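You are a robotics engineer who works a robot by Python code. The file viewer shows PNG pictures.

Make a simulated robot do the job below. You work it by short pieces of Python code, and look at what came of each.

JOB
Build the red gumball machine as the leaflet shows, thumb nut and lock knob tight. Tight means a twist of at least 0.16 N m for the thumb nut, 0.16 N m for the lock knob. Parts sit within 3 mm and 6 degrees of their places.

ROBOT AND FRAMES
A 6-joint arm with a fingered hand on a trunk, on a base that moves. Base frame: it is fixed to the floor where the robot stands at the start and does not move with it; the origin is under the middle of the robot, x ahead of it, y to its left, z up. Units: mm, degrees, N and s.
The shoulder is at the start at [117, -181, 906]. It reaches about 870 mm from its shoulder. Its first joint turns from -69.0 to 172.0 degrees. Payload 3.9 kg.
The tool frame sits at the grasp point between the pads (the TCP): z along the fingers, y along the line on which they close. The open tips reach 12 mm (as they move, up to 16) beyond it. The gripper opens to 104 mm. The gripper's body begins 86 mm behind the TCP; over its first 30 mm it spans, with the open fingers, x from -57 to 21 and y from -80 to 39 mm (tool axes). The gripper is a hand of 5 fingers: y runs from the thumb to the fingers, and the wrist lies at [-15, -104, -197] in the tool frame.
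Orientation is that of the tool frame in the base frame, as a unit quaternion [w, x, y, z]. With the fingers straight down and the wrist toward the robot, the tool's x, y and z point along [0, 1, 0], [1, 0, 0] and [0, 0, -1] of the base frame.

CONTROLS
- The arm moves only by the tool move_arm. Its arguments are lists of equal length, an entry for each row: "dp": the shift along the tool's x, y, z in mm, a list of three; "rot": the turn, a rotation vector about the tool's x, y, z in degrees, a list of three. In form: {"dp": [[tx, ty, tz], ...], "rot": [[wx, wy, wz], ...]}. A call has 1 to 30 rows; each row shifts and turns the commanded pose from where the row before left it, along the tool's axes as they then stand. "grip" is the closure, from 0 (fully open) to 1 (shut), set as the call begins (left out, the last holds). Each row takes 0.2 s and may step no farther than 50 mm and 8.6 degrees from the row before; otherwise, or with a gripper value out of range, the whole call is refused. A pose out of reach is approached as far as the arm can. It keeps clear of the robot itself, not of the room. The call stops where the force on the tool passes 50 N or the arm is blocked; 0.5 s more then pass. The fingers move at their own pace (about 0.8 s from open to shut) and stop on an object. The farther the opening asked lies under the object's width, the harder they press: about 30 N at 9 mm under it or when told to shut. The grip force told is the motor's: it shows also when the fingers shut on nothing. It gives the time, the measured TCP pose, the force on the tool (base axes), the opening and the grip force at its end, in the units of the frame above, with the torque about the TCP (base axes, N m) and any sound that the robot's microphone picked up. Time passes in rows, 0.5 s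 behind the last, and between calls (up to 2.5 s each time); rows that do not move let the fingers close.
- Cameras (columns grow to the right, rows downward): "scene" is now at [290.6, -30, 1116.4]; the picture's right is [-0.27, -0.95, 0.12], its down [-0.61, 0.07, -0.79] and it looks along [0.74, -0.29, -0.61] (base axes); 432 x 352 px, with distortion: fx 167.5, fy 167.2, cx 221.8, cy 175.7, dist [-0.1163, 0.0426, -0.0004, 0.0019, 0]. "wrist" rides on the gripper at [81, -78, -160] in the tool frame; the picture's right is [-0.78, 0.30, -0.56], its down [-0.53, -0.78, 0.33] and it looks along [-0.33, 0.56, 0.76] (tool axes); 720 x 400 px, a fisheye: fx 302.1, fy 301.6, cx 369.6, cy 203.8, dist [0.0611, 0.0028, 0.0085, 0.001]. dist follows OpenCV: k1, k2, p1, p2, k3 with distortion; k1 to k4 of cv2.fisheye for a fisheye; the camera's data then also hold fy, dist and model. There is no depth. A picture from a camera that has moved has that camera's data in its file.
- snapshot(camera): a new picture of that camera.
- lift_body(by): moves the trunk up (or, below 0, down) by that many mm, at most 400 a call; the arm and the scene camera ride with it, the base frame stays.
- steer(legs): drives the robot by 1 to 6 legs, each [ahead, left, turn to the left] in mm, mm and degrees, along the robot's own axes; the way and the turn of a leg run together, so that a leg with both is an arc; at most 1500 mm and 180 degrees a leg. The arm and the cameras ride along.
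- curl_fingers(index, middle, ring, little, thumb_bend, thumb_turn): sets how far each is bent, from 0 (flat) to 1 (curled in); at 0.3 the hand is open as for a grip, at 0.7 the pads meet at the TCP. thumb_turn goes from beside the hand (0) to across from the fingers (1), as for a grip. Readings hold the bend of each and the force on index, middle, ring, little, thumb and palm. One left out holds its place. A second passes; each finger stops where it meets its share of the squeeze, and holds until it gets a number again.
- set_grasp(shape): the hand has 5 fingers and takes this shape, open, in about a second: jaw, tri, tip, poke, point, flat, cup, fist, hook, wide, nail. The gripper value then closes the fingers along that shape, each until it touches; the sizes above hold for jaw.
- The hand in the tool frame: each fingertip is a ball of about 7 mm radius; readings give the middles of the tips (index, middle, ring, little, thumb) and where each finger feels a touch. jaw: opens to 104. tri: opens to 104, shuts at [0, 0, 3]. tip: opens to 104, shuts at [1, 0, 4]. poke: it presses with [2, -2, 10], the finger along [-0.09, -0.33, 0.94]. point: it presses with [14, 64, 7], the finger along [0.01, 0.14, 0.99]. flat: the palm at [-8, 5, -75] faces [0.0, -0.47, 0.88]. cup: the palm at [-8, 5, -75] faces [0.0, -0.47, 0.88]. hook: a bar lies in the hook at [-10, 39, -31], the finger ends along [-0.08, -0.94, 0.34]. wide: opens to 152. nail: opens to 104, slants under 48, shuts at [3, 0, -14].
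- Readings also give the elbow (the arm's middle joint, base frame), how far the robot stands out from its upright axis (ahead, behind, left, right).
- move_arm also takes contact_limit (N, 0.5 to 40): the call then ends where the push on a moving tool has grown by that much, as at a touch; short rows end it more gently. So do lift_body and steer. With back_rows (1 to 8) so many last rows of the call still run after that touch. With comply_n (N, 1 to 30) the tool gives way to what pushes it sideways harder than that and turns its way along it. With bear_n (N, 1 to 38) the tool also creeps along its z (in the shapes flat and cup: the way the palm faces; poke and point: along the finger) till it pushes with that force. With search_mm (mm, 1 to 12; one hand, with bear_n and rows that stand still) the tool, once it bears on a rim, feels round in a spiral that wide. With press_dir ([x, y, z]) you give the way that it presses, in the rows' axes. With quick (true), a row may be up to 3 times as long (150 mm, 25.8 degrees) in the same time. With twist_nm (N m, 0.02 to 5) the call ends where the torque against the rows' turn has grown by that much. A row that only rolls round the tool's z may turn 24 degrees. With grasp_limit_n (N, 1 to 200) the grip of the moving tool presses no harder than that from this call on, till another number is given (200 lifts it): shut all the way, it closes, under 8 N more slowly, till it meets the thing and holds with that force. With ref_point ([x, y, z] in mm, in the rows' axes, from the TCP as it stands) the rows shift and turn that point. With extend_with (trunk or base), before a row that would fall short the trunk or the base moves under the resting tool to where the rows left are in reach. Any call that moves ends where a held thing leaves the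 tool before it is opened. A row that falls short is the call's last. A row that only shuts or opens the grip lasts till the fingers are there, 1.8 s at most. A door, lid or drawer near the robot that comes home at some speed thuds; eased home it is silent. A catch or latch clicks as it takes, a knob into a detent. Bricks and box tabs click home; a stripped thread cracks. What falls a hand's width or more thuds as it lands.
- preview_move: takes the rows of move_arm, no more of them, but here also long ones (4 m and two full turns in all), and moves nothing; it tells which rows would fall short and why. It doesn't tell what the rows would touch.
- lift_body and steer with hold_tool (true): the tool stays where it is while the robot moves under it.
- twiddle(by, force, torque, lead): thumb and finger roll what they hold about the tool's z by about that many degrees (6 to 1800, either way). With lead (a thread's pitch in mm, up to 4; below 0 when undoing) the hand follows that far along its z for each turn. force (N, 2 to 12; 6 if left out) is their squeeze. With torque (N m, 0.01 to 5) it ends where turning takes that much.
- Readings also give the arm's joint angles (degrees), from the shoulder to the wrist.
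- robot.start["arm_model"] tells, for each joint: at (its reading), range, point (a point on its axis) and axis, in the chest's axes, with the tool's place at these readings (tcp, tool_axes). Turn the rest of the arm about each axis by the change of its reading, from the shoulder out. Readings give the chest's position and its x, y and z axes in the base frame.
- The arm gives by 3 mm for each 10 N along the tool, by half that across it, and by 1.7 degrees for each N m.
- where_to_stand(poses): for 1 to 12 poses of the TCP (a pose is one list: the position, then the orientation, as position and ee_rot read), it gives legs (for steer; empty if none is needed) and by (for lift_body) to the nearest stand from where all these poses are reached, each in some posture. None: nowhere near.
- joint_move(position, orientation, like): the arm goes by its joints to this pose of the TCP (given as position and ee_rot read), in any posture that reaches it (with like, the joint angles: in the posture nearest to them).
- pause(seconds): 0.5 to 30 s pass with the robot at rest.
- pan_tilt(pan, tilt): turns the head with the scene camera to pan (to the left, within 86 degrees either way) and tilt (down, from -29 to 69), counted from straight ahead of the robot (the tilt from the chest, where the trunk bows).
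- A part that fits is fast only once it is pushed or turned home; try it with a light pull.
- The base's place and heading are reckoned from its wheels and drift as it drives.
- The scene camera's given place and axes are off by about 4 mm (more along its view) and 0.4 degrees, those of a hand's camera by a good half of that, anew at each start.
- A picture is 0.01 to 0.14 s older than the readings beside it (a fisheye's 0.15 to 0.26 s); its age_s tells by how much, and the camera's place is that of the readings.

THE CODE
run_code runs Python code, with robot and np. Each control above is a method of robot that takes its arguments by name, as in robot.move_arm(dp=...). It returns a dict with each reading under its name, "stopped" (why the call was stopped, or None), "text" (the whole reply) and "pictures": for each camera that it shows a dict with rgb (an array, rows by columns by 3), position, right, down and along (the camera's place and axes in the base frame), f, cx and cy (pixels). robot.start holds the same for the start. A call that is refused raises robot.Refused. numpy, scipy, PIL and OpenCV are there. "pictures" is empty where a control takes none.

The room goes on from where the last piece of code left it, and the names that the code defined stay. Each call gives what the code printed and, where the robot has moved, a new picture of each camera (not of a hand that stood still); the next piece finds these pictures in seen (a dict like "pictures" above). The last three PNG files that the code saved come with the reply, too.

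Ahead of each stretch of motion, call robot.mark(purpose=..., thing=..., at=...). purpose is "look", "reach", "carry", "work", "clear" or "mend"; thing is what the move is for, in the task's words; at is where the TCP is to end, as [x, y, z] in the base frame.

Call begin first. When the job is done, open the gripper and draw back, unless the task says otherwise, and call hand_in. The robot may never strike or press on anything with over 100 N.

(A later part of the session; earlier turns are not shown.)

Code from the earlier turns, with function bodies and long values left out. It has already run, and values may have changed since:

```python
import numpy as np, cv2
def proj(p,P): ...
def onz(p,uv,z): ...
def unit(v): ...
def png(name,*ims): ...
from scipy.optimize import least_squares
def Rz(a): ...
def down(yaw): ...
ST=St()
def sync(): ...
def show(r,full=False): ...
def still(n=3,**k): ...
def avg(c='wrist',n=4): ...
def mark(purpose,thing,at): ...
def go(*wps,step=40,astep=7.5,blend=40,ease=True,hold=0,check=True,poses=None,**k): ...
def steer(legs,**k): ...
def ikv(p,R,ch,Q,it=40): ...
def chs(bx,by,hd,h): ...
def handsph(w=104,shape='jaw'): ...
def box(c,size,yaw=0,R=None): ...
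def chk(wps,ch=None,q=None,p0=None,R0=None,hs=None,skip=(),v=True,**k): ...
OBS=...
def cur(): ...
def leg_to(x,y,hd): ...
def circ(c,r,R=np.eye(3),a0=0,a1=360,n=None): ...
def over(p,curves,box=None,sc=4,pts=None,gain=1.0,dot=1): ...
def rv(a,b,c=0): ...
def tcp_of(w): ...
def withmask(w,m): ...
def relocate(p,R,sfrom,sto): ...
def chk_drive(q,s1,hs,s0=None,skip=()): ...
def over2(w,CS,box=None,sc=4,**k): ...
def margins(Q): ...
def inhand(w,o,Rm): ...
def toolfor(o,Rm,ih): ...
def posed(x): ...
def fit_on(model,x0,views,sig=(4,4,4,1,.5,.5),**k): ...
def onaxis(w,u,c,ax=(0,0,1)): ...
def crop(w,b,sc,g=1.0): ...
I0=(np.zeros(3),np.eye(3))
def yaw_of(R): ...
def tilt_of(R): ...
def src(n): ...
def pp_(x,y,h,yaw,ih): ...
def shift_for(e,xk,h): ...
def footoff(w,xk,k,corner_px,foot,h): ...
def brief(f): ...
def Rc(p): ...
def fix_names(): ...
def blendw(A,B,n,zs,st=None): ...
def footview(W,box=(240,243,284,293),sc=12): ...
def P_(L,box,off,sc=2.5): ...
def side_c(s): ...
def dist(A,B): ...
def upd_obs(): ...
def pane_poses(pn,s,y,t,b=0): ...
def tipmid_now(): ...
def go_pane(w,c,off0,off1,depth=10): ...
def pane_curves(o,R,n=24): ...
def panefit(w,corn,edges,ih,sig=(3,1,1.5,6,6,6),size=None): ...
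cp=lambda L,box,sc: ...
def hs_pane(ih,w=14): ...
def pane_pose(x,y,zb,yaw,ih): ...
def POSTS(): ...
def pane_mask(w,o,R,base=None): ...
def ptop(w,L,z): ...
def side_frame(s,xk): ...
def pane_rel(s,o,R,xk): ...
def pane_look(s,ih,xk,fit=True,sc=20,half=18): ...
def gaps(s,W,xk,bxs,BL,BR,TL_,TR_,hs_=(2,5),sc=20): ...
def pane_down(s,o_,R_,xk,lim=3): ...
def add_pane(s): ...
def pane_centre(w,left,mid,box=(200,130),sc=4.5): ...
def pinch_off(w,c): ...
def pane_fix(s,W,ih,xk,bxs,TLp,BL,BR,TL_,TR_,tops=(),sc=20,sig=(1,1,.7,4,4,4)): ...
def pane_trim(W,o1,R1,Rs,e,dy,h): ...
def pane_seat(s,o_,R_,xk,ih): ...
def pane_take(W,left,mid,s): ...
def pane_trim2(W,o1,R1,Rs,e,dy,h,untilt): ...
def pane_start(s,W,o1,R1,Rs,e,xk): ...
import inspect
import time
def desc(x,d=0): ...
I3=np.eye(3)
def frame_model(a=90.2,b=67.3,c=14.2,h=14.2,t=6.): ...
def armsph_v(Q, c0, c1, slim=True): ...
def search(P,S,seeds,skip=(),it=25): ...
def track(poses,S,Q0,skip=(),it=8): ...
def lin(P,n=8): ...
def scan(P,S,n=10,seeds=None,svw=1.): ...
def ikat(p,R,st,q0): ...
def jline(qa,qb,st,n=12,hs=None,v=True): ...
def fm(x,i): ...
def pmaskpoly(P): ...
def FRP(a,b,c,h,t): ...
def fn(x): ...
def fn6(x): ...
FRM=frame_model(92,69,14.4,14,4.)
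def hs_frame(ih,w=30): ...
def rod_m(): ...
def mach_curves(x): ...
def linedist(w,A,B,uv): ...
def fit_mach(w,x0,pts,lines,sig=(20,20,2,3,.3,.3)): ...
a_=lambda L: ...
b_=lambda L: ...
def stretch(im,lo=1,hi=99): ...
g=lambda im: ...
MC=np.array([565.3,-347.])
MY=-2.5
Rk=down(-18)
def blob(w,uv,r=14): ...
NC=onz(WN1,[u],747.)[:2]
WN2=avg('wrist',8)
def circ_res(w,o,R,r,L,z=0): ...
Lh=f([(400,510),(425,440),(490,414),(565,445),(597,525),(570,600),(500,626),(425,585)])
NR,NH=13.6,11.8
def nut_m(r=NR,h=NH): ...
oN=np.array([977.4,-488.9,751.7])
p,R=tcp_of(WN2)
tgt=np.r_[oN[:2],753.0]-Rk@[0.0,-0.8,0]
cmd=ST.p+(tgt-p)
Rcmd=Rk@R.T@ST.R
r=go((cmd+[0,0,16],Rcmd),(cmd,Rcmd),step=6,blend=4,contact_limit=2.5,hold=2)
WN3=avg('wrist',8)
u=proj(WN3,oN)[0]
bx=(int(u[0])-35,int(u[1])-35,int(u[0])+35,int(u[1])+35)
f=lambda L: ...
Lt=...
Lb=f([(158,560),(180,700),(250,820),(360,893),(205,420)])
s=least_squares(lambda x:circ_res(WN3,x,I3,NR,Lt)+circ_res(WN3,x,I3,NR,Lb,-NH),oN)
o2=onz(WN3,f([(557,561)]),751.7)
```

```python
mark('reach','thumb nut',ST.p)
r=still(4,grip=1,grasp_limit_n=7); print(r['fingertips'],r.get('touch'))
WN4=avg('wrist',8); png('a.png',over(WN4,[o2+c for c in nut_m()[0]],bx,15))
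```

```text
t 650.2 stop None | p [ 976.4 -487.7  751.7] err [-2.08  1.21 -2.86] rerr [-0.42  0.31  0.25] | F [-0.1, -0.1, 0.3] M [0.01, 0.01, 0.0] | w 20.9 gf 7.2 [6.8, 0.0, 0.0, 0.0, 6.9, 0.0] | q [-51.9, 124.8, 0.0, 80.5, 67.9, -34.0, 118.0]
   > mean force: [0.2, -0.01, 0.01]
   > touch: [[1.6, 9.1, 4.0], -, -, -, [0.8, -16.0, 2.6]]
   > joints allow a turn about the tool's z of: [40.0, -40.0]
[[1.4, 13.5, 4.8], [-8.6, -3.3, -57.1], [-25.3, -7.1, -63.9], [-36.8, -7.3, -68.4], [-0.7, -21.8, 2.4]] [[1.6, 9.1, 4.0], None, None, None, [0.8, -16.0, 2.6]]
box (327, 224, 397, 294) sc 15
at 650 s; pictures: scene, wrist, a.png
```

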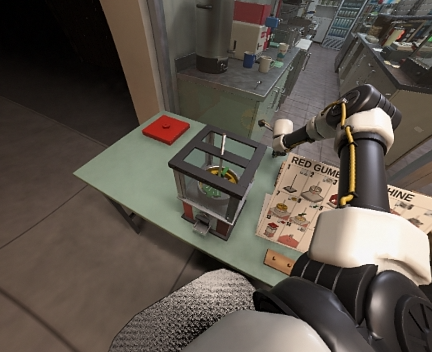

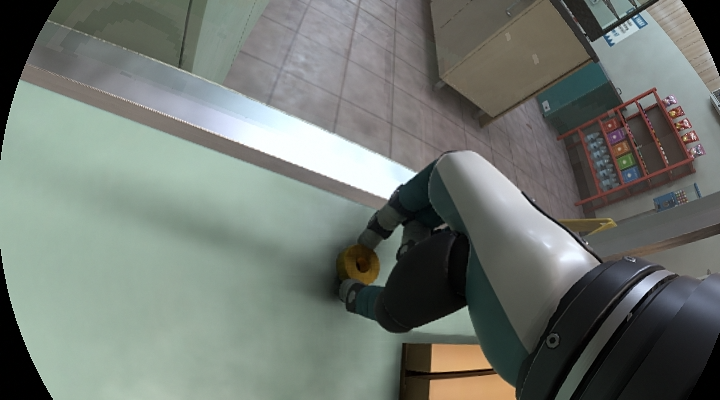

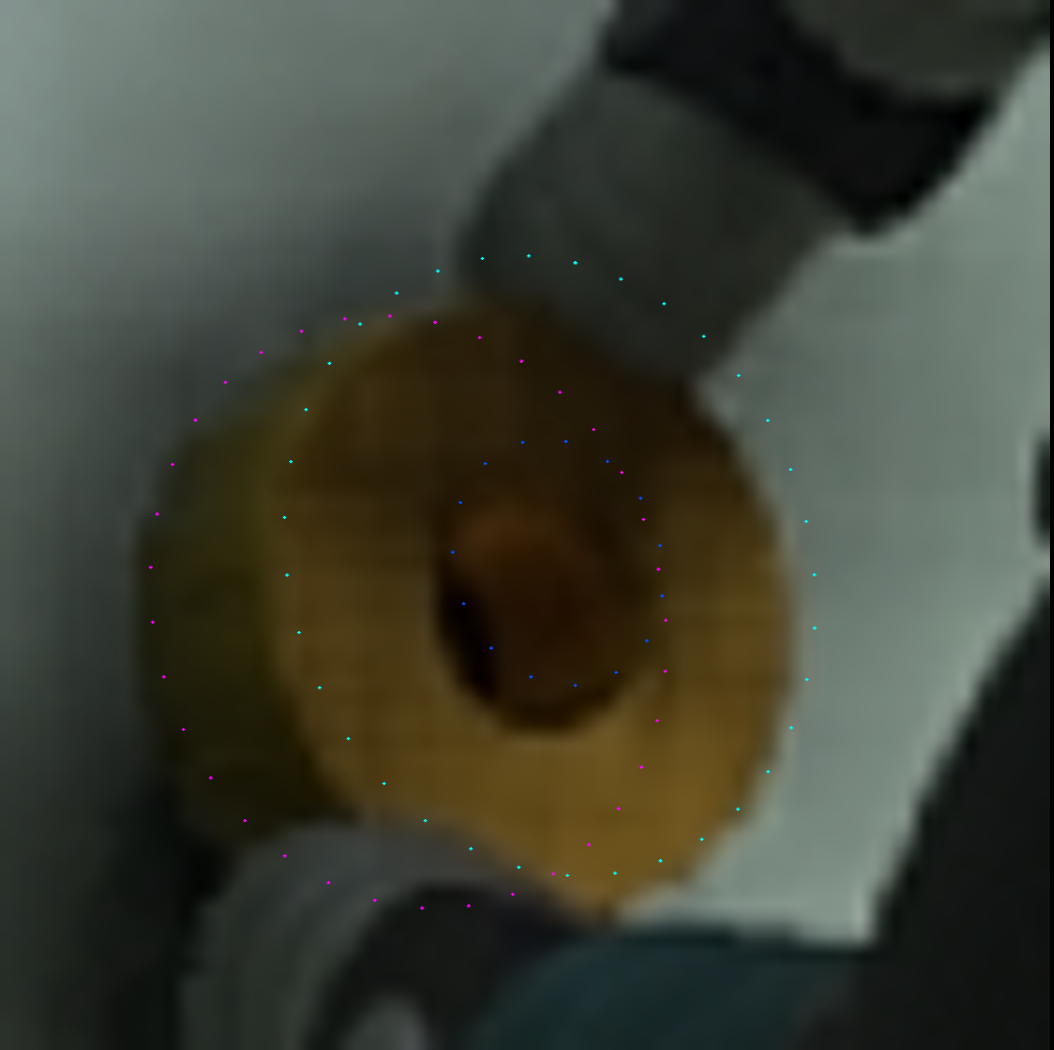

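```python
def yawrange(S,z,y0=-2.5,seed=(5,125,105,85,-72,90),step=6,n=25,svmin=28):
    A=search((np.r_[MC,z],down(y0)),S,[np.array(seed,float)]); A=A[(A[:,10]>svmin)&(A[:,11]>6)&(A[:,5]>95)&(A[:,8]<0)]
    out=[]
    C=[chs(*s) for s in A[:,:4]]; c0=np.array([c[0] for c in C]); c1=np.array([c[1] for c in C])
    for sg in (1,-1):
        Q=A[:,4:10].copy(); alive=np.ones(len(A),bool); lim=np.zeros(len(A))
        for k in range(1,n):
            Q,e,s=ikv(np.einsum('nji,nj->ni',c1,np.r_[MC,z]-c0),c1.transpose(0,2,1)@down(y0+sg*k*step),I0,Q,6)
            alive&=(e<.5)&(s>svmin)&(margins(Q)>4)&(Q[:,1]>95); lim[alive]=k*step
        out.append(lim)
    return {tuple(a[:4]):(out[0][i],out[1][i],a[10],a[4:10]) for i,a in enumerate(A)}
S=np.array([[x,y,hd,h] for x in np.arange(-200,21,30) for y in np.arange(-700,-349,35) for hd in np.arange(30,91,10) for h in (152,220,290)],float); t0=time.time()
Ya=yawrange(S,1092); Yb=yawrange(S,1033); print(time.time()-t0)
rows=[(min(Ya[k][0],Yb[k][0]),min(Ya[k][1],Yb[k][1]),min(Ya[k][2],Yb[k][2]),*k,*Yb[k][3]) for k in Ya if k in Yb]; rows=np.array(rows)
for h in (152,220,290):
    B=rows[rows[:,6]==h]; sc=np.minimum(B[:,0]+15,B[:,1])+0.1*(B[:,0]+B[:,1]); print(B[np.argsort(-sc)[:7]].round().astype(int))
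```

```text
5.420052528381348
[[  42   42   48 -200 -350   50  152    7  116   99   80  -66   71]
 [  24   54   48 -200 -560   70  152    5  115   91   78  -75   81]
 [  24   48   48 -200 -455   60  152    8  114   97   78  -72   77]
 [  54   36   51 -200 -595   70  152   -5  125   87   87  -66   83]
 [  54   36   50 -170 -700   80  152   -7  124   82   88  -70   87]
 [  42   36   55 -170 -595   70  152    0  122   95   83  -71   88]
 [  42   36   54 -140 -700   80  152   -2  123   90   85  -74   93]]
[[  36   48   50 -200 -350   50  220  -12  116   98   74  -56   79]
 [  24   54   49 -200 -560   70  220  -14  115   91   75  -64   89]
 [  24   54   49 -200 -455   60  220  -11  114   97   73  -62   85]
 [  48   36   49 -200 -595   70  220  -24  125   86   85  -56   91]
 [  48   36   48 -170 -700   80  220  -25  125   81   87  -61   95]
 [  48   36   54 -170 -595   70  220  -18  123   94   79  -61   96]
 [  42   36   55 -170 -490   60  220  -15  121  101   75  -60   93]]
[[  42   48   49 -200 -560   70  290  -37  120   87   76  -51   98]
 [  42   48   51 -200 -455   60  290  -34  120   93   71  -48   95]
 [  36   48   53 -170 -350   50  290  -28  115  102   63  -50   93]
 [  30   48   53 -170 -560   70  290  -31  117   94   70  -57  102]
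 [  30   48   53 -170 -455   60  290  -28  115  100   65  -55   99]
 [  36   42   48 -170 -665   80  290  -37  120   84   78  -55  102]
 [  30   42   49 -200 -350   50  290  -34  121   94   70  -42   90]]
at 650 s; pictures: none, as the robot has not moved
```

```python
oN=onz(WN4,f([(540,605)]),751.7); ihN=inhand(WN4,oN,Rz(yaw_of(ST.R))); print(ihN[0])
S4=np.array([-185,-505,60,152.]); st=cur()
T4=toolfor(np.r_[MC,1124],Rz(-2.5),ihN); T4p=relocate(*T4,S4,st); print(T4p[0],yaw_of(T4p[1]))
w=[(ST.p+[0,0,130],ST.R),T4p]
rr=chk(w,hs=handsph(28,'tip'),skip=('table',)); chk_drive(rr['q'],S4,handsph(28,'tip'))
assert rr['cl']>20 and rr['err']<1
mark('carry','thumb nut',T4[0])
r=go((ST.p+[0,0,20],ST.R),*w,step=32,blend=15)
assert r['finger forces'][4]>4 and r['width']>15
r=steer([leg_to(*S4[:3])])
W=avg('wrist',8); WN5=W
TIPM=pmaskpoly([(328,285),(333,255),(352,235),(370,200),(400,165),(440,145),(720,145),(720,400),(470,400),(465,315),(400,345),(335,325)]).astype(np.uint8)
xF,CS=fit_on(FRM,np.array([*MC,1024,MY]),[withmask(W,TIPM)],sig=(8,8,2,2,.5,.5))
png('a.png',over2(W,CS,(150,150,480,400),4)); png('b.png',np.array(crop(W,(305,228,395,298),15)))
```

```text
[-0.36 -2.82  1.02]
[ 921.46 -436.39 1125.02] -7.293862377854543
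err 0.0 sv 42 margin 9 dq 8 q [ -5. 138.  86. 103. -63.  71.] {'prack': (27, 33), 'leaflet': (41, 45), 'glass': (85, 19), 'frame': (104, 45)}
drive {'rod': (12, 37), 'frame': (69, 21), 'glassK': (73, 21), 'postD': (91, 37)} basepen 0
t 653.2 stop None | p [ 920.  -435.6 1124.1] err [-1.46  0.79 -0.92] rerr [ 0.02  0.07 -0.09] | F [0.0, 1.6, -0.3] M [-0.02, -0.01, 0.01] | w 22.5 gf 7.2 [6.8, 0.0, 0.0, 0.0, 6.7, 0.0] | q [-4.6, 138.5, 0.0, 86.3, 103.3, -63.2, 72.2]
   > touch: [[1.4, 11.0, 4.3], -, -, -, [0.1, -14.8, 3.0]]
   > joints allow a turn about the tool's z of: [20.0, -70.0]
t 656.0 stop None | p [ 567.6 -347.4 1123.7] err [0. 0. 0.] rerr [0. 0. 0.] | F [0.4, 0.1, -0.1] M [-0.01, 0.03, -0.03] | w 22.0 gf 7.3 [6.5, 0.0, 0.1, 0.0, 6.5, 0.0] | q [-4.6, 138.5, 0.0, 86.3, 103.2, -63.1, 72.3]
   > touch: [[-0.2, 11.7, 3.8], -, -, -, [-0.2, -15.1, 3.3]]
   base [-186.5, -501.8, 59.7] chest [-174.3, -488.8, 1098.6] out [550.0, 311.0, 293.0, 623.0]
x [ 560.51 -346.36 1024.88   -2.49    0.55    0.14] 
 sd [0.08 0.1  0.26 0.08 0.28 0.26] n [283] mad [0.2]
box (150, 150, 480, 400) sc 4
at 656 s; pictures: scene, wrist, a.png, b.png
```

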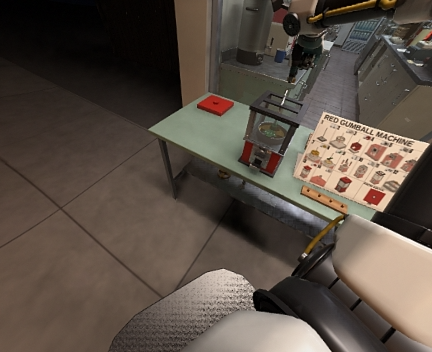

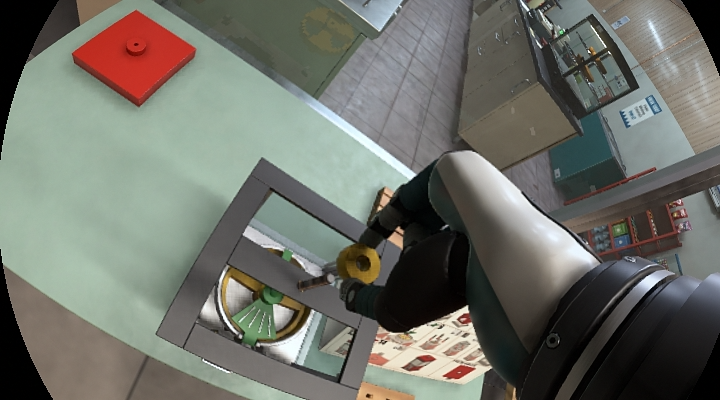

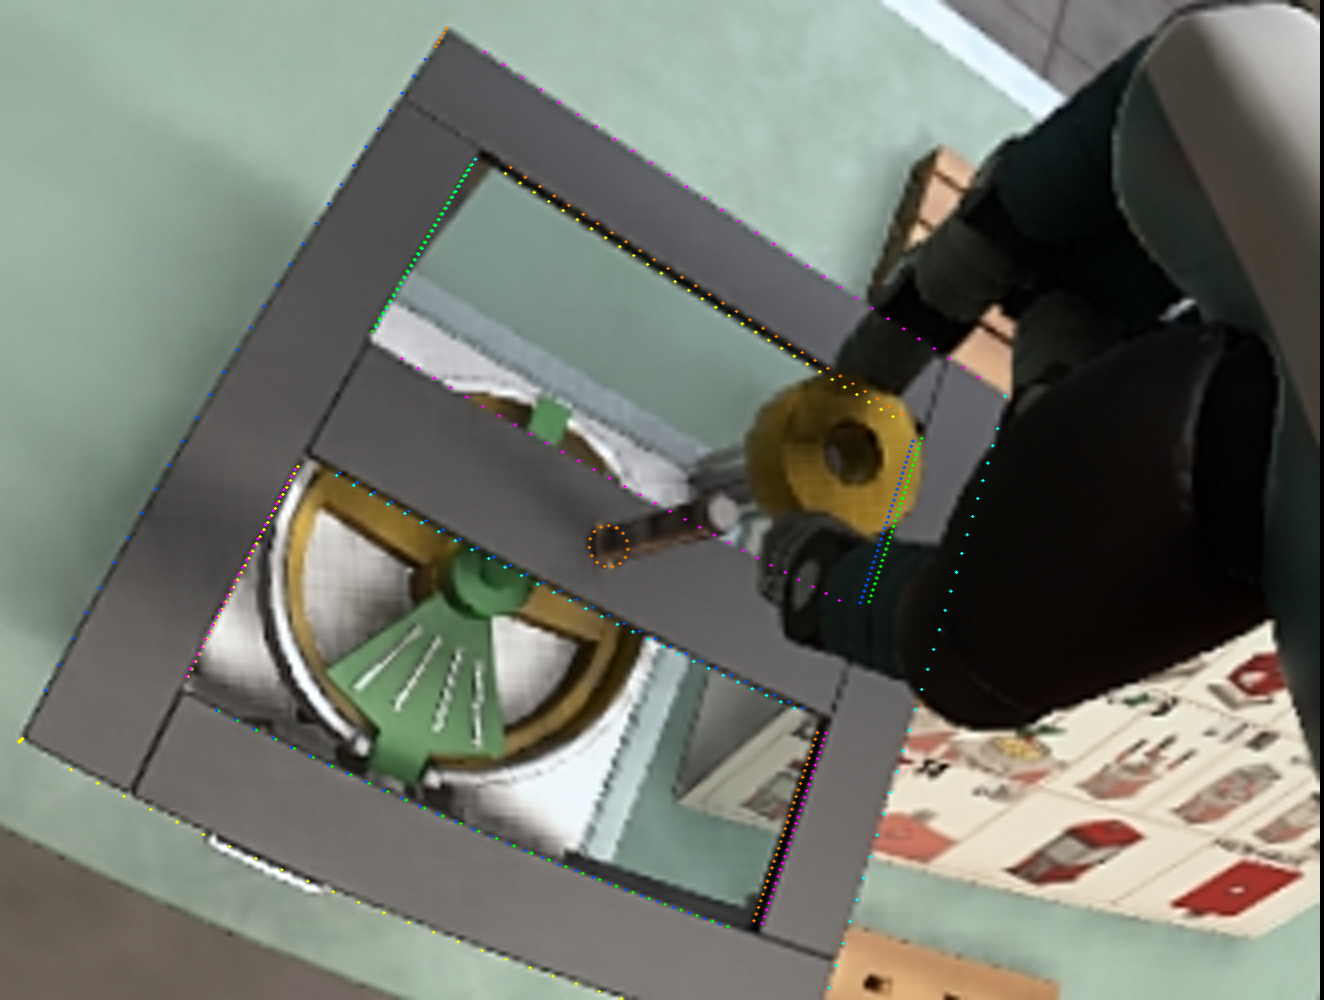

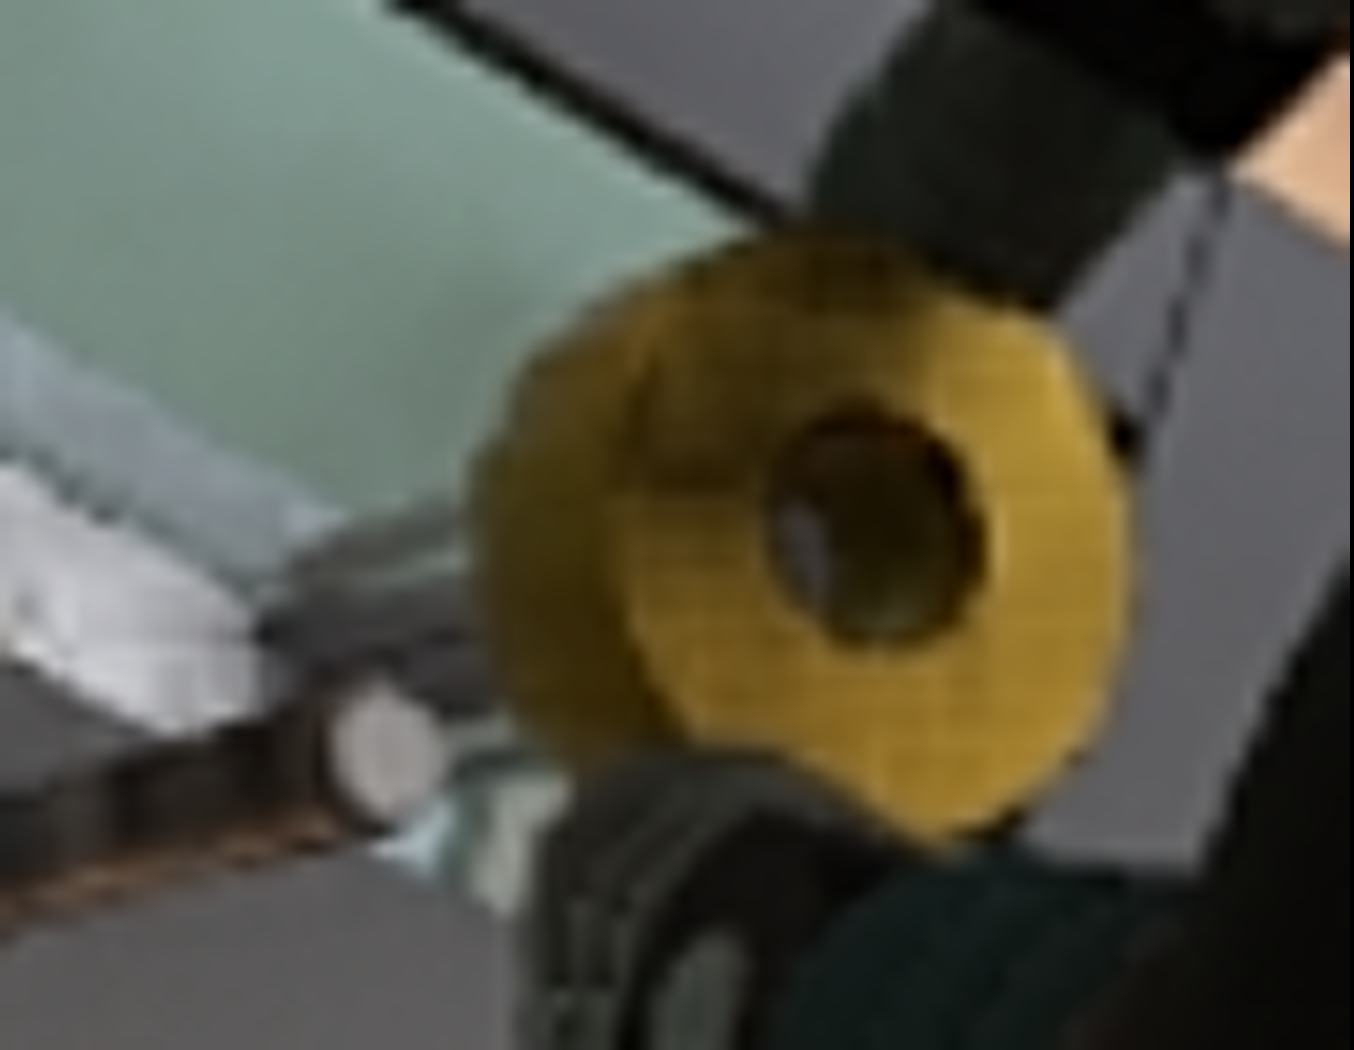

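```python
def nutfit(w,ih,Lt,Lb,Lh,r=None,h=None,rh=5.4,sig=(3,3,.7,6,6)):
    r=r or NR; h=h or NH; p,R=tcp_of(w); o=p+R@ih[0]; R0=R@ih[1]
    pose=lambda x:(o+x[:3],rv(x[3],x[4])@R0)
    def res(x):
        a,b=pose(x); return np.r_[np.array(circ_res(w,a,b,r,Lt)+circ_res(w,a,b,r,Lb,-h)+circ_res(w,a,b,rh,Lh))/.35,x/np.array(sig)]
    s=least_squares(res,np.zeros(5)); a,b=pose(s.x); print('nut',a.round(2),'axis',np.degrees(b[:2,2]).round(1),'in hand',inhand(w,a,b)[0].round(2),'res',np.abs(s.fun[:-5]).max().round(1)); return a,b
f=lambda L:cp(L,(305,228),15)
oN,RN=nutfit(W,ihN,f([(615,520),(640,640),(700,735),(940,842),(1030,810),(1105,715),(1137,560),(1110,430),(1050,320),(850,228),(740,245)]),f([(472,470),(478,610),(505,700),(555,770),(515,375)]),f([(765,510),(790,435),(865,400),(950,440),(990,540),(960,620),(885,650),(800,605)]))
tip=onz(W,f([(388,750)]),xF[2]+58.5); print(tip,xF[:3])
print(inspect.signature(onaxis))
```

```text
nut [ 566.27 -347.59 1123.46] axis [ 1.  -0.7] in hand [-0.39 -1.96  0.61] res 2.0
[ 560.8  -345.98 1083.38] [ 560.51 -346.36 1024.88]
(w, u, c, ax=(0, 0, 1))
at 656 s; pictures: none, as the robot has not moved
```

```python
MC=xF[:2].copy(); MY=xF[3]; upd_obs(); [add_pane(s) for s in 'KLRF']; OBS['frame']=box([*MC,1017],[184,184,14],MY)
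ihN=inhand(W,oN,RN); p,R=tcp_of(W); print(np.degrees(R[:2,2]))
tip=np.array([560.7,-346.1,1083.4])
Rt=down(yaw_of(R)); tgt=tip+[0,0,NH+4]-Rt@ihN[0]; t=(ST.p+(tgt-p),Rt@R.T@ST.R)
mark('carry','thumb nut',tgt)
r=go((t[0]+[0,0,12],t[1]),t,step=6,blend=3,contact_limit=2,hold=2)
W=avg('wrist',8); WN6=W
xF,CS=fit_on(FRM,xF,[withmask(W,TIPM)],sig=(4,4,2,2,.5,.5))
p,R=tcp_of(W); oN=p+R@ihN[0]; print(oN,np.degrees(R[:2,2]))
png('b.png',over(W,[xF[:3]+circ([0.2,0.3,z],3.8,n=20) for z in (0,20,40,58.5)]+[oN+c for c in nut_m()[0]],(305,228,395,298),15))
```

```text
[-0.14  0.11]
t 657.8 stop None | p [ 561.8 -346.  1100.1] err [-0.23 -0.09  0.65] rerr [ 0.11  0.14 -0.  ] | F [1.0, 0.6, -0.1] M [-0.03, -0.02, 0.01] | w 22.0 gf 7.2 [6.5, 0.1, 0.1, 0.0, 6.4, 0.1] | q [-3.7, 135.7, 0.0, 91.1, 98.3, -62.9, 77.0]
   > mean force: [0.09, -0.53, -0.25]
   > touch: [[-1.1, 10.9, 4.6], -, -, -, [0.3, -15.0, 2.6]]
   > joints allow a turn about the tool's z of: [30.0, -80.0]
x [ 564.01 -346.48 1023.75   -2.44    0.71    0.39] 
 sd [0.09 0.08 0.25 0.08 0.3  0.26] n [256] mad [0.22]
[ 562.08 -346.29 1099.31] [-0.12  0.02]
box (305, 228, 395, 298) sc 15
at 658 s; pictures: scene, wrist, b.png
```

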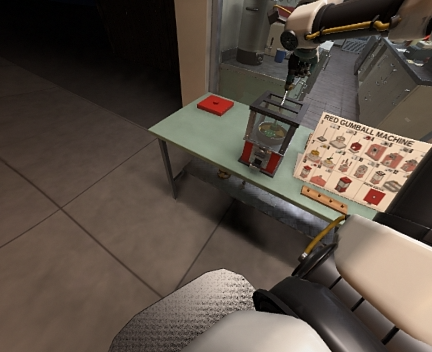

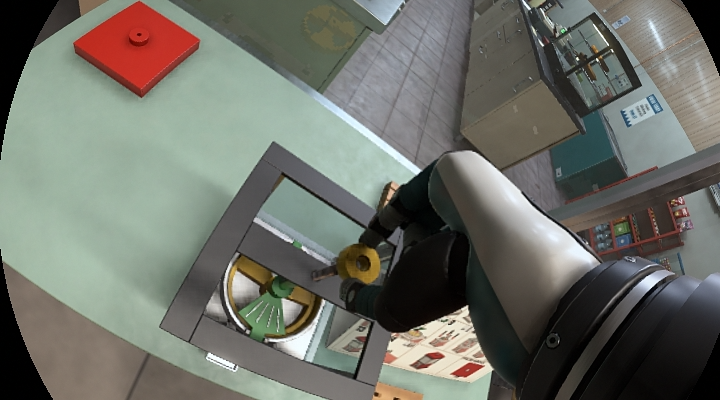

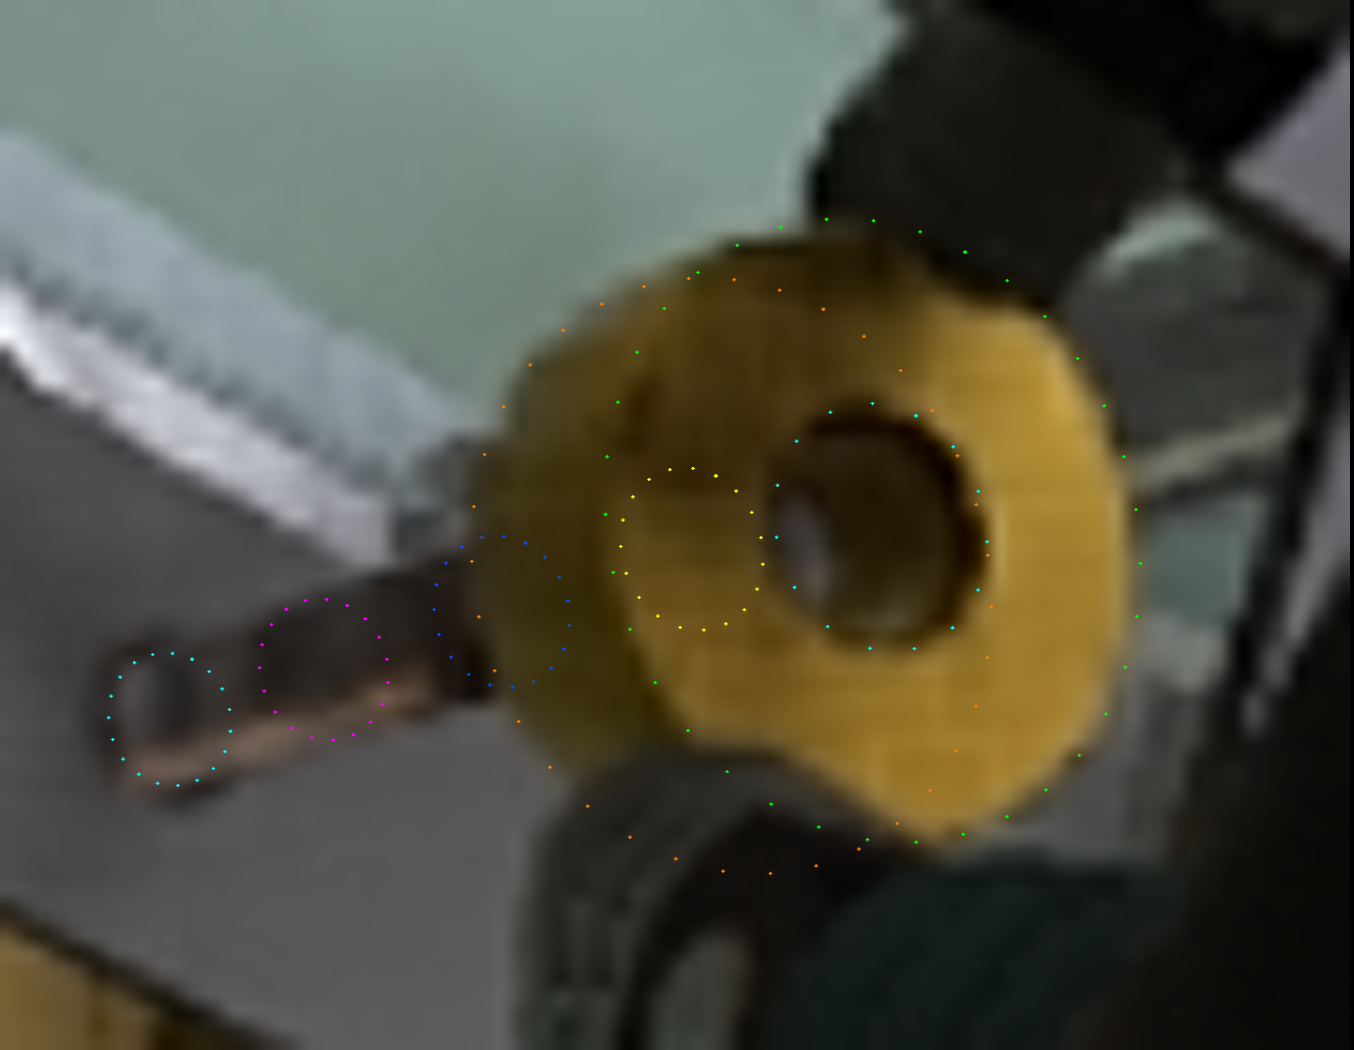

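```python
def rodlook(W,xF,ih,bx=(305,228,395,298),mask=None,model=None):
    xF,CS=fit_on(FRM,xF,[withmask(W,TIPM if mask is None else mask)],sig=(4,4,2,2,.5,.5),v=False); o,R_=posed(xF)
    p,R=tcp_of(W); oN=p+R@ih[0]; RN=R@ih[1]; ax=lambda z:o+R_@[0,0,z]+np.array([0,0.9,0])*z/58.5
    print('frame',xF.round(2),'tip',ax(58.5).round(2),'held',oN.round(2),'off',(ax(58.5)-oN).round(2))
    png('b.png',over(W,[ax(z)+circ([0,0,0],3.8,n=20) for z in (0,20,40,58.5)]+[oN+c@RN.T for c in (model or nut_m())[0]],bx,15)); return xF,ax(58.5),oN
r=go((ST.p+[2.0,0,-2],ST.R),step=2,contact_limit=2,hold=1)
W=avg('wrist',8); xF,tip,oN=rodlook(W,xF,ihN)
```

```text
t 658.8 stop None | p [ 564.4 -346.2 1098.2] err [ 0.37 -0.29  0.75] rerr [ 0.11  0.14 -0.  ] | F [0.3, 0.1, 0.0] M [0.01, 0.0, -0.02] | w 22.0 gf 6.6 [6.5, 0.1, 0.0, 0.0, 6.5, 0.0] | q [-4.1, 135.5, 0.0, 90.7, 98.2, -62.6, 76.9]
   > touch: [[0.2, 12.0, 4.4], -, -, -, [-0.4, -14.2, 3.6]]
   > joints allow a turn about the tool's z of: [30.0, -80.0]
frame [ 562.79 -345.51 1023.62   -2.5     0.91    0.58] tip [ 563.38 -345.54 1082.11] held [ 562.95 -345.71 1097.  ] off [  0.43   0.17 -14.89]
box (305, 228, 395, 298) sc 15
at 659 s; pictures: scene, wrist, b.png
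```

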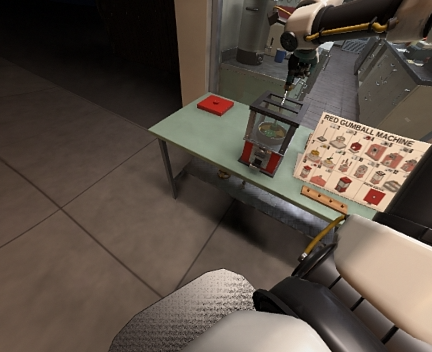

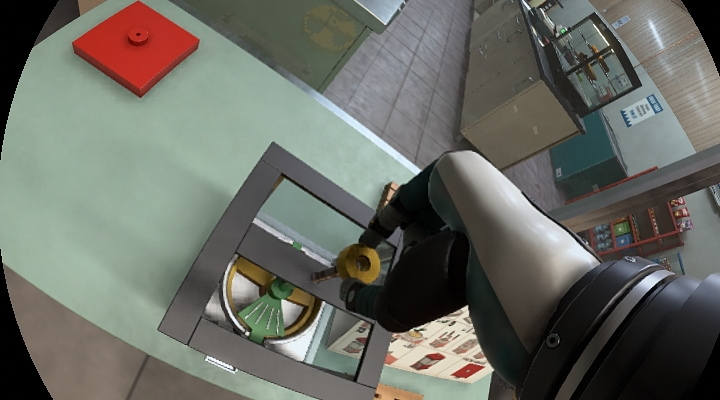

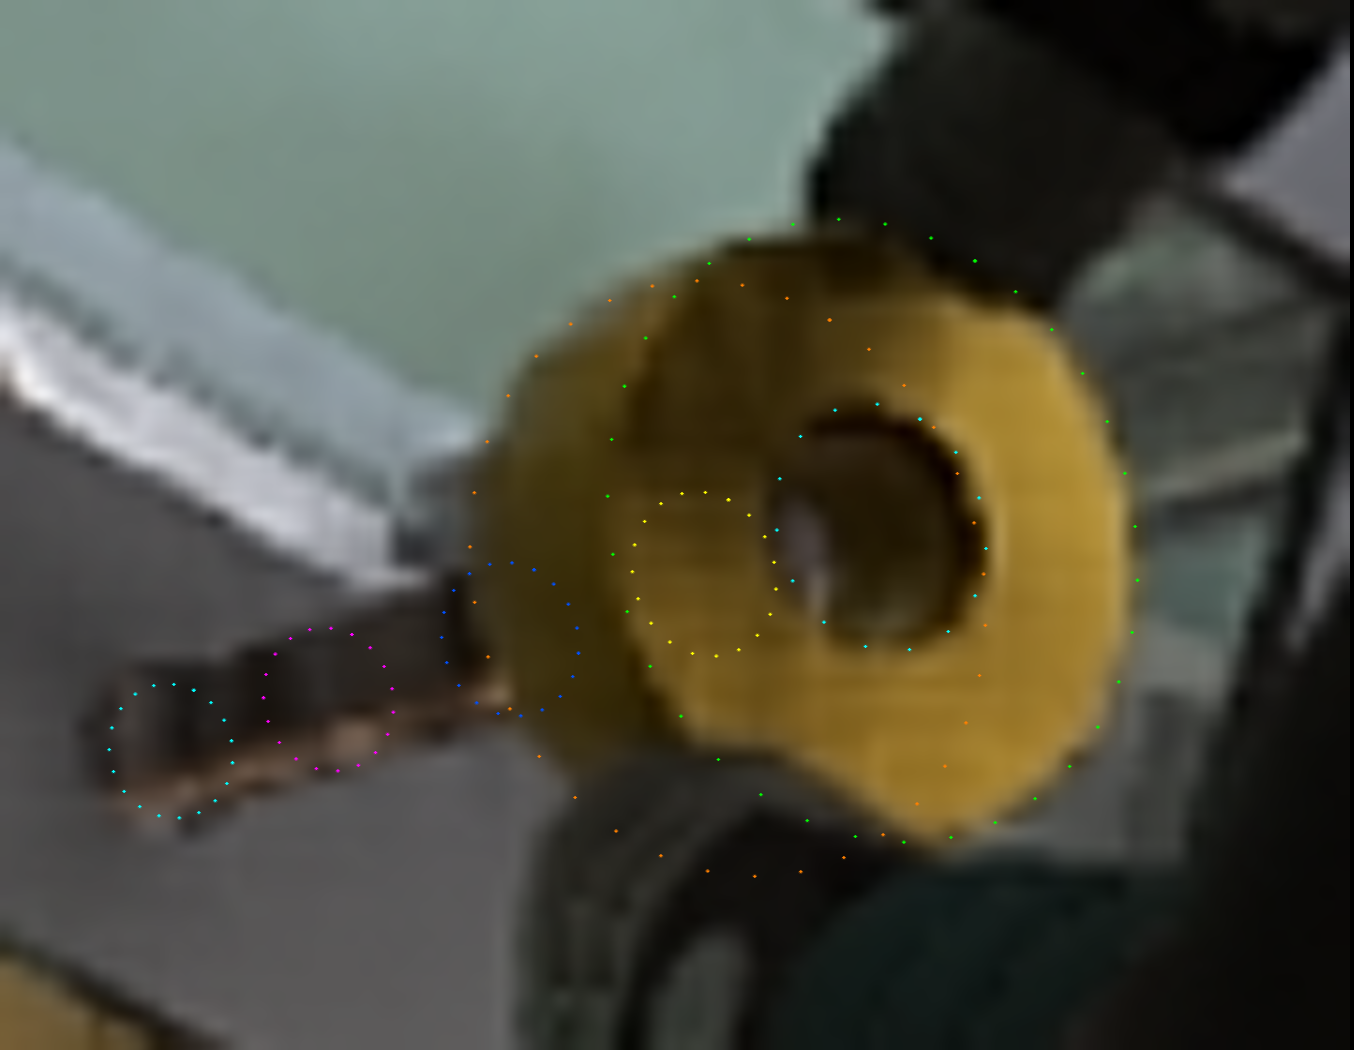

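```python
p0=ST.p.copy(); mark('carry','thumb nut',p0+[0,0,-8])
r=go((p0+[0.1,0.1,-16],ST.R),step=1.5,contact_limit=2); print(ST.p-p0)
W=avg('wrist',8); xF,tip,oN=rodlook(W,xF,ihN)
```

```text
t 660.4 stop stopped in row 6: the force on the tool changed by as much as was asked; the commanded pose now lies on the row's line, as far along as the tool got | p [ 564.4 -347.2 1093.9] err [ 0.27 -1.39 12.45] rerr [ 0.12  0.3  -0.  ] | F [-1.5, 1.2, 0.1] M [0.0, 0.02, -0.02] | w 21.7 gf 7.0 [6.0, 0.0, 0.1, 0.1, 7.1, 0.0] | q [-4.2, 135.1, 0.0, 91.1, 97.6, -62.5, 77.2]
   > touch: [[1.1, 10.0, 4.2], -, -, -, [0.5, -16.0, 3.2]]
   > joints allow a turn about the tool's z of: [30.0, -80.0]
   > stopped in row 6: the force on the tool changed by as much as was asked; the commanded pose now lies on the row's line, as far along as the tool got
[ 0.37 -1.29 -3.55]
frame [ 561.47 -346.79 1024.1    -2.49    0.68    0.67] tip [ 562.16 -346.58 1082.59] held [ 562.38 -346.99 1093.93] off [ -0.22   0.41 -11.34]
box (305, 228, 395, 298) sc 15
at 660 s; pictures: scene, wrist, b.png
```

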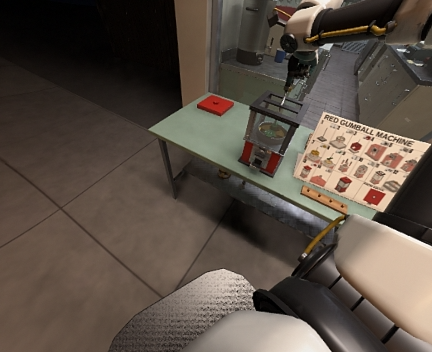

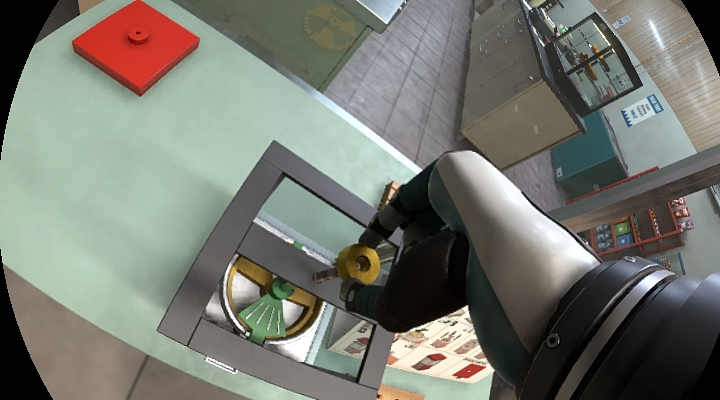

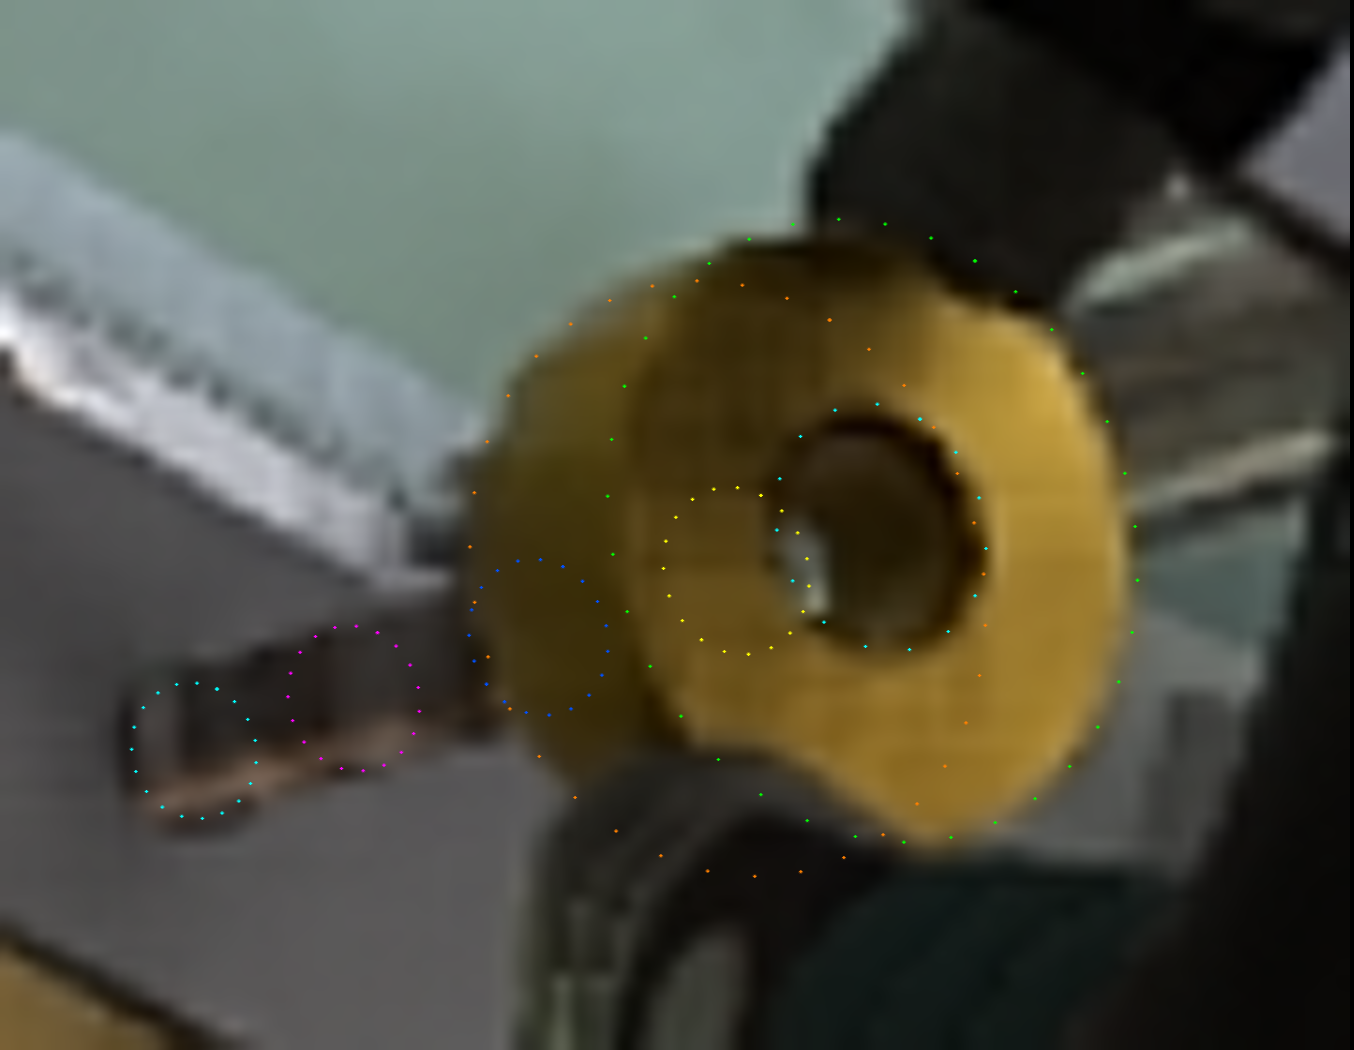

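```python
print(ST.r['text'][-900:])
mark('work','thumb nut',ST.p)
p0=np.array(ST.r['position'])
r=still(5,bear_n=2.5,comply_n=1); print(np.array(r['position'])-p0); print(r['text'][-500:])
W=avg('wrist',8); xF,tip,oN=rodlook(W,xF,ihN)
```

```text
0.0, 0.02, -0.02]
width: 21.7
finger_force: 7.0
shape: tip
bend: [0.64, 1.0, 1.0, 1.0, 0.6, 1.0]
finger forces: [6.0, 0.0, 0.1, 0.1, 7.1, 0.0]
fingertips: [[-0.2, 15.1, 3.9], [-9.7, -2.0, -59.0], [-25.5, -3.9, -64.8], [-37.6, -5.0, -71.4], [0.9, -21.3, 3.4]]
touch: [[1.1, 10.0, 4.2], -, -, -, [0.5, -16.0, 3.2]]
joint angles: [-4.2, 135.1, 0.0, 91.1, 97.6, -62.5, 77.2]
elbow: [245.2, -590.9, 1313.9]
joints allow a turn about the tool's z of: [30.0, -80.0]
trunk travel left (down, up): [-203.0, 254.0]
robot x, y, heading: [-186.5, -501.8, 59.7]
stands out: [549.0, 311.0, 293.0, 620.0]
chest position: [-174.3, -488.8, 1098.5]
chest axes: [[0.496, 0.8518, -0.1687], [-0.864, 0.5034, 0.0017], [0.0863, 0.1449, 0.9857]]
head pan, tilt: [-32.0, 42.1]
stopped in row 6: the force on the tool changed by as much as was asked; the commanded pose now lies on the row's line, as far along as the tool got
t 661.5 stop None | p [ 564.3 -347.  1093.5] err [-0.1  0.2 -0.4] rerr [-0.   -0.16  0.  ] | F [-1.0, 1.1, 3.0] M [0.0, 0.01, -0.03] | w 21.8 gf 6.6 [6.0, 0.0, 0.0, 0.0, 7.5, 0.0] | q [-4.3, 135.1, 0.0, 91.1, 97.5, -62.4, 77.3]
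   > mean force: [-1.21, -0.09, 1.92]
   > touch: [[0.5, 10.2, 4.2], -, -, -, [0.5, -16.5, 2.6]]
   > joints allow a turn about the tool's z of: [30.0, -80.0]
[-0.1  0.2 -0.4]
, 3.4]]
touch: [[0.5, 10.2, 4.2], -, -, -, [0.5, -16.5, 2.6]]
joint angles: [-4.3, 135.1, 0.0, 91.1, 97.5, -62.4, 77.3]
elbow: [244.6, -592.5, 1310.2]
joints allow a turn about the tool's z of: [30.0, -80.0]
trunk travel left (down, up): [-203.0, 254.0]
robot x, y, heading: [-186.5, -501.8, 59.7]
stands out: [549.0, 311.0, 293.0, 620.0]
chest position: [-174.6, -488.9, 1098.6]
chest axes: [[0.496, 0.8518, -0.1684], [-0.864, 0.5034, 0.0015], [0.0861, 0.1448, 0.9857]]
head pan, tilt: [-32.0, 42.1]
frame [ 561.5  -346.97 1023.86   -2.41    0.61    0.52] tip [ 562.04 -346.69 1082.36] held [ 562.4  -346.84 1093.46] off [ -0.36   0.15 -11.11]
box (305, 228, 395, 298) sc 15
at 662 s; pictures: scene, wrist, b.png
```

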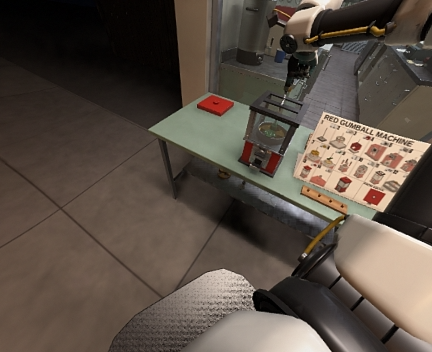

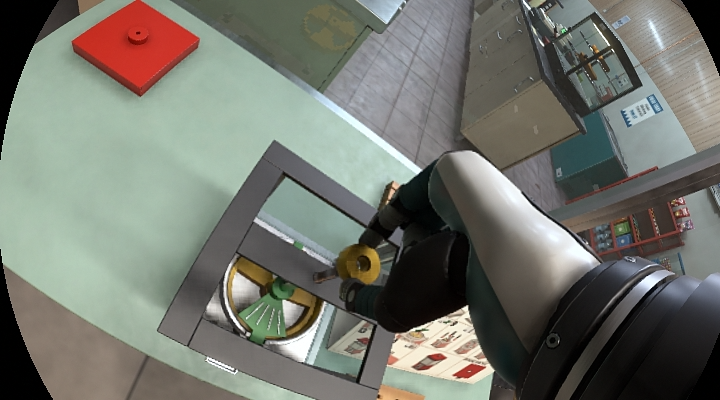

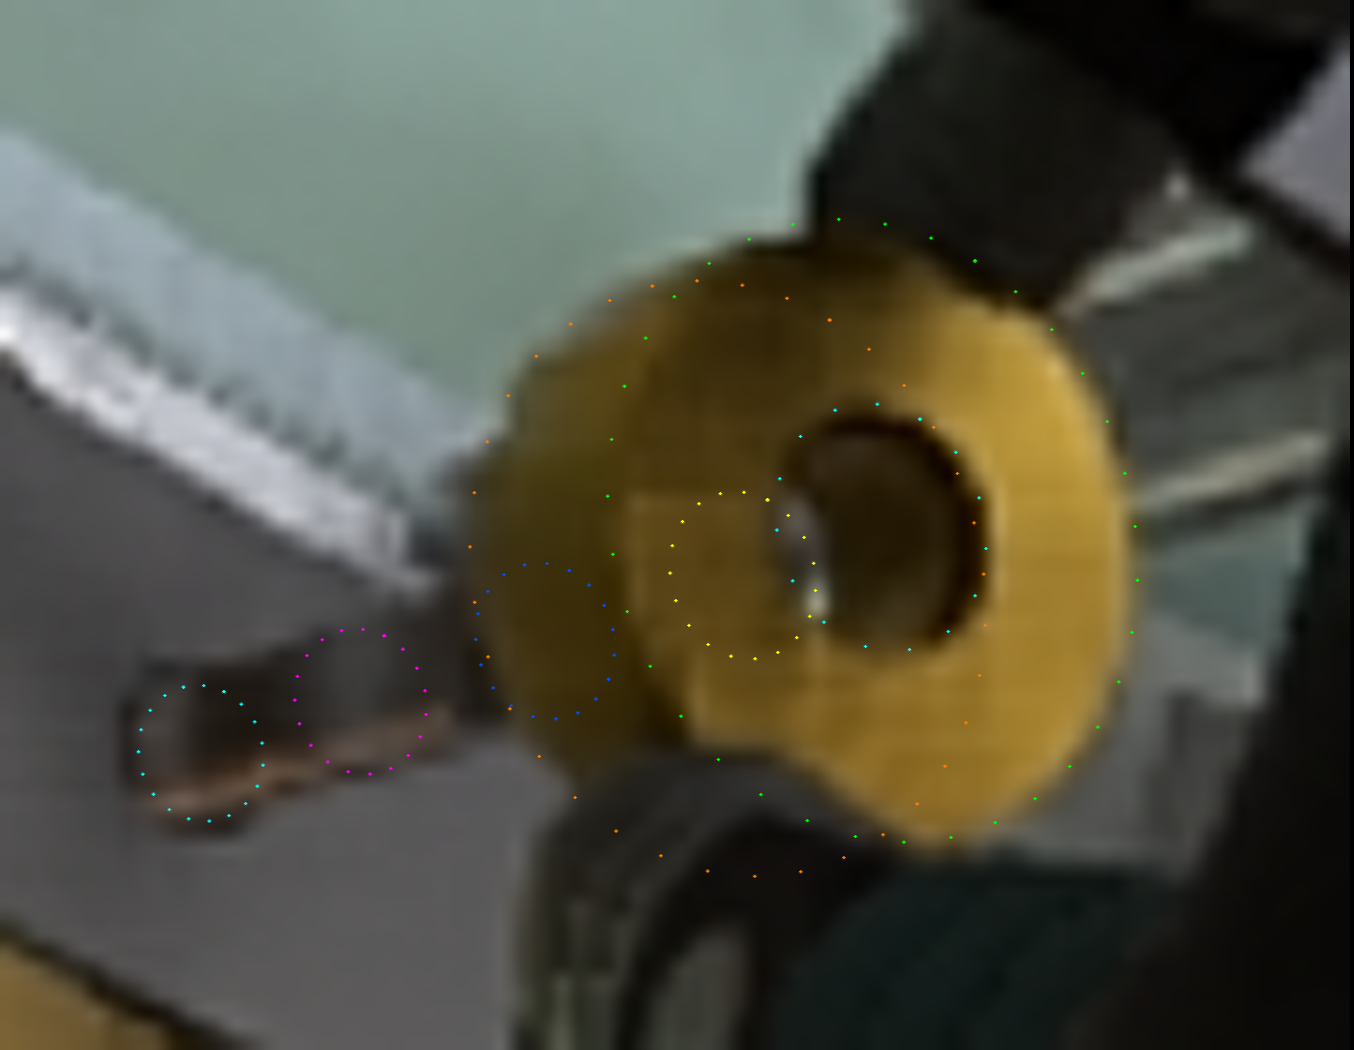

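```python
def raw(**k):
    r=robot.move_arm(**k); ST.r=r; sync(); show(r); return r
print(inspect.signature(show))
mark('work','thumb nut',ST.p)
r=raw(dp=[[0,0,0]]*5,rot=[[0,0,7]]*4+[[0,0,0]],ref_point=[-0.4,-2.2,0],bear_n=2.5,comply_n=1)
z0=r['position'][2]
r=raw(dp=[[0,0,-0.7]]*4+[[0,0,0]]*3,rot=[[0,0,0]]*7); print(r['position'][2]-z0)
W=avg('wrist',8); xF,tip,oN=rodlook(W,xF,ihN)
```

```text
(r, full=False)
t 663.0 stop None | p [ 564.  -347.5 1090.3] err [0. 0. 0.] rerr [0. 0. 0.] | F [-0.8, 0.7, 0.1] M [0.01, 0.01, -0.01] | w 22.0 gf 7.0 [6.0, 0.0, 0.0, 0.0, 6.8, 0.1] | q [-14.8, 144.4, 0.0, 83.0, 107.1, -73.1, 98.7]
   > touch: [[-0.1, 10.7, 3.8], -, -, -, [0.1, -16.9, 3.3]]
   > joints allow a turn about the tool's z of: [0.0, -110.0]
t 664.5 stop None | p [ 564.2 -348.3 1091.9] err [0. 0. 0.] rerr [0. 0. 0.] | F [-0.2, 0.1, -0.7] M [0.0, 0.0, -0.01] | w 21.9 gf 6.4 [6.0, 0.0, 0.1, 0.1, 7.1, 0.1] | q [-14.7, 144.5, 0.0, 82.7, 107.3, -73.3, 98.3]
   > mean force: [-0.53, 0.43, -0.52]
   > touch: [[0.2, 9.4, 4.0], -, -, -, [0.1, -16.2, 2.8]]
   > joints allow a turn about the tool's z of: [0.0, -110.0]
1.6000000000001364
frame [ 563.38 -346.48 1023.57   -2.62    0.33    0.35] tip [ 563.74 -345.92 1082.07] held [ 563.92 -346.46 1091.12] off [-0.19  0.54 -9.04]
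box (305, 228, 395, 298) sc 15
at 665 s; pictures: scene, wrist, b.png
```

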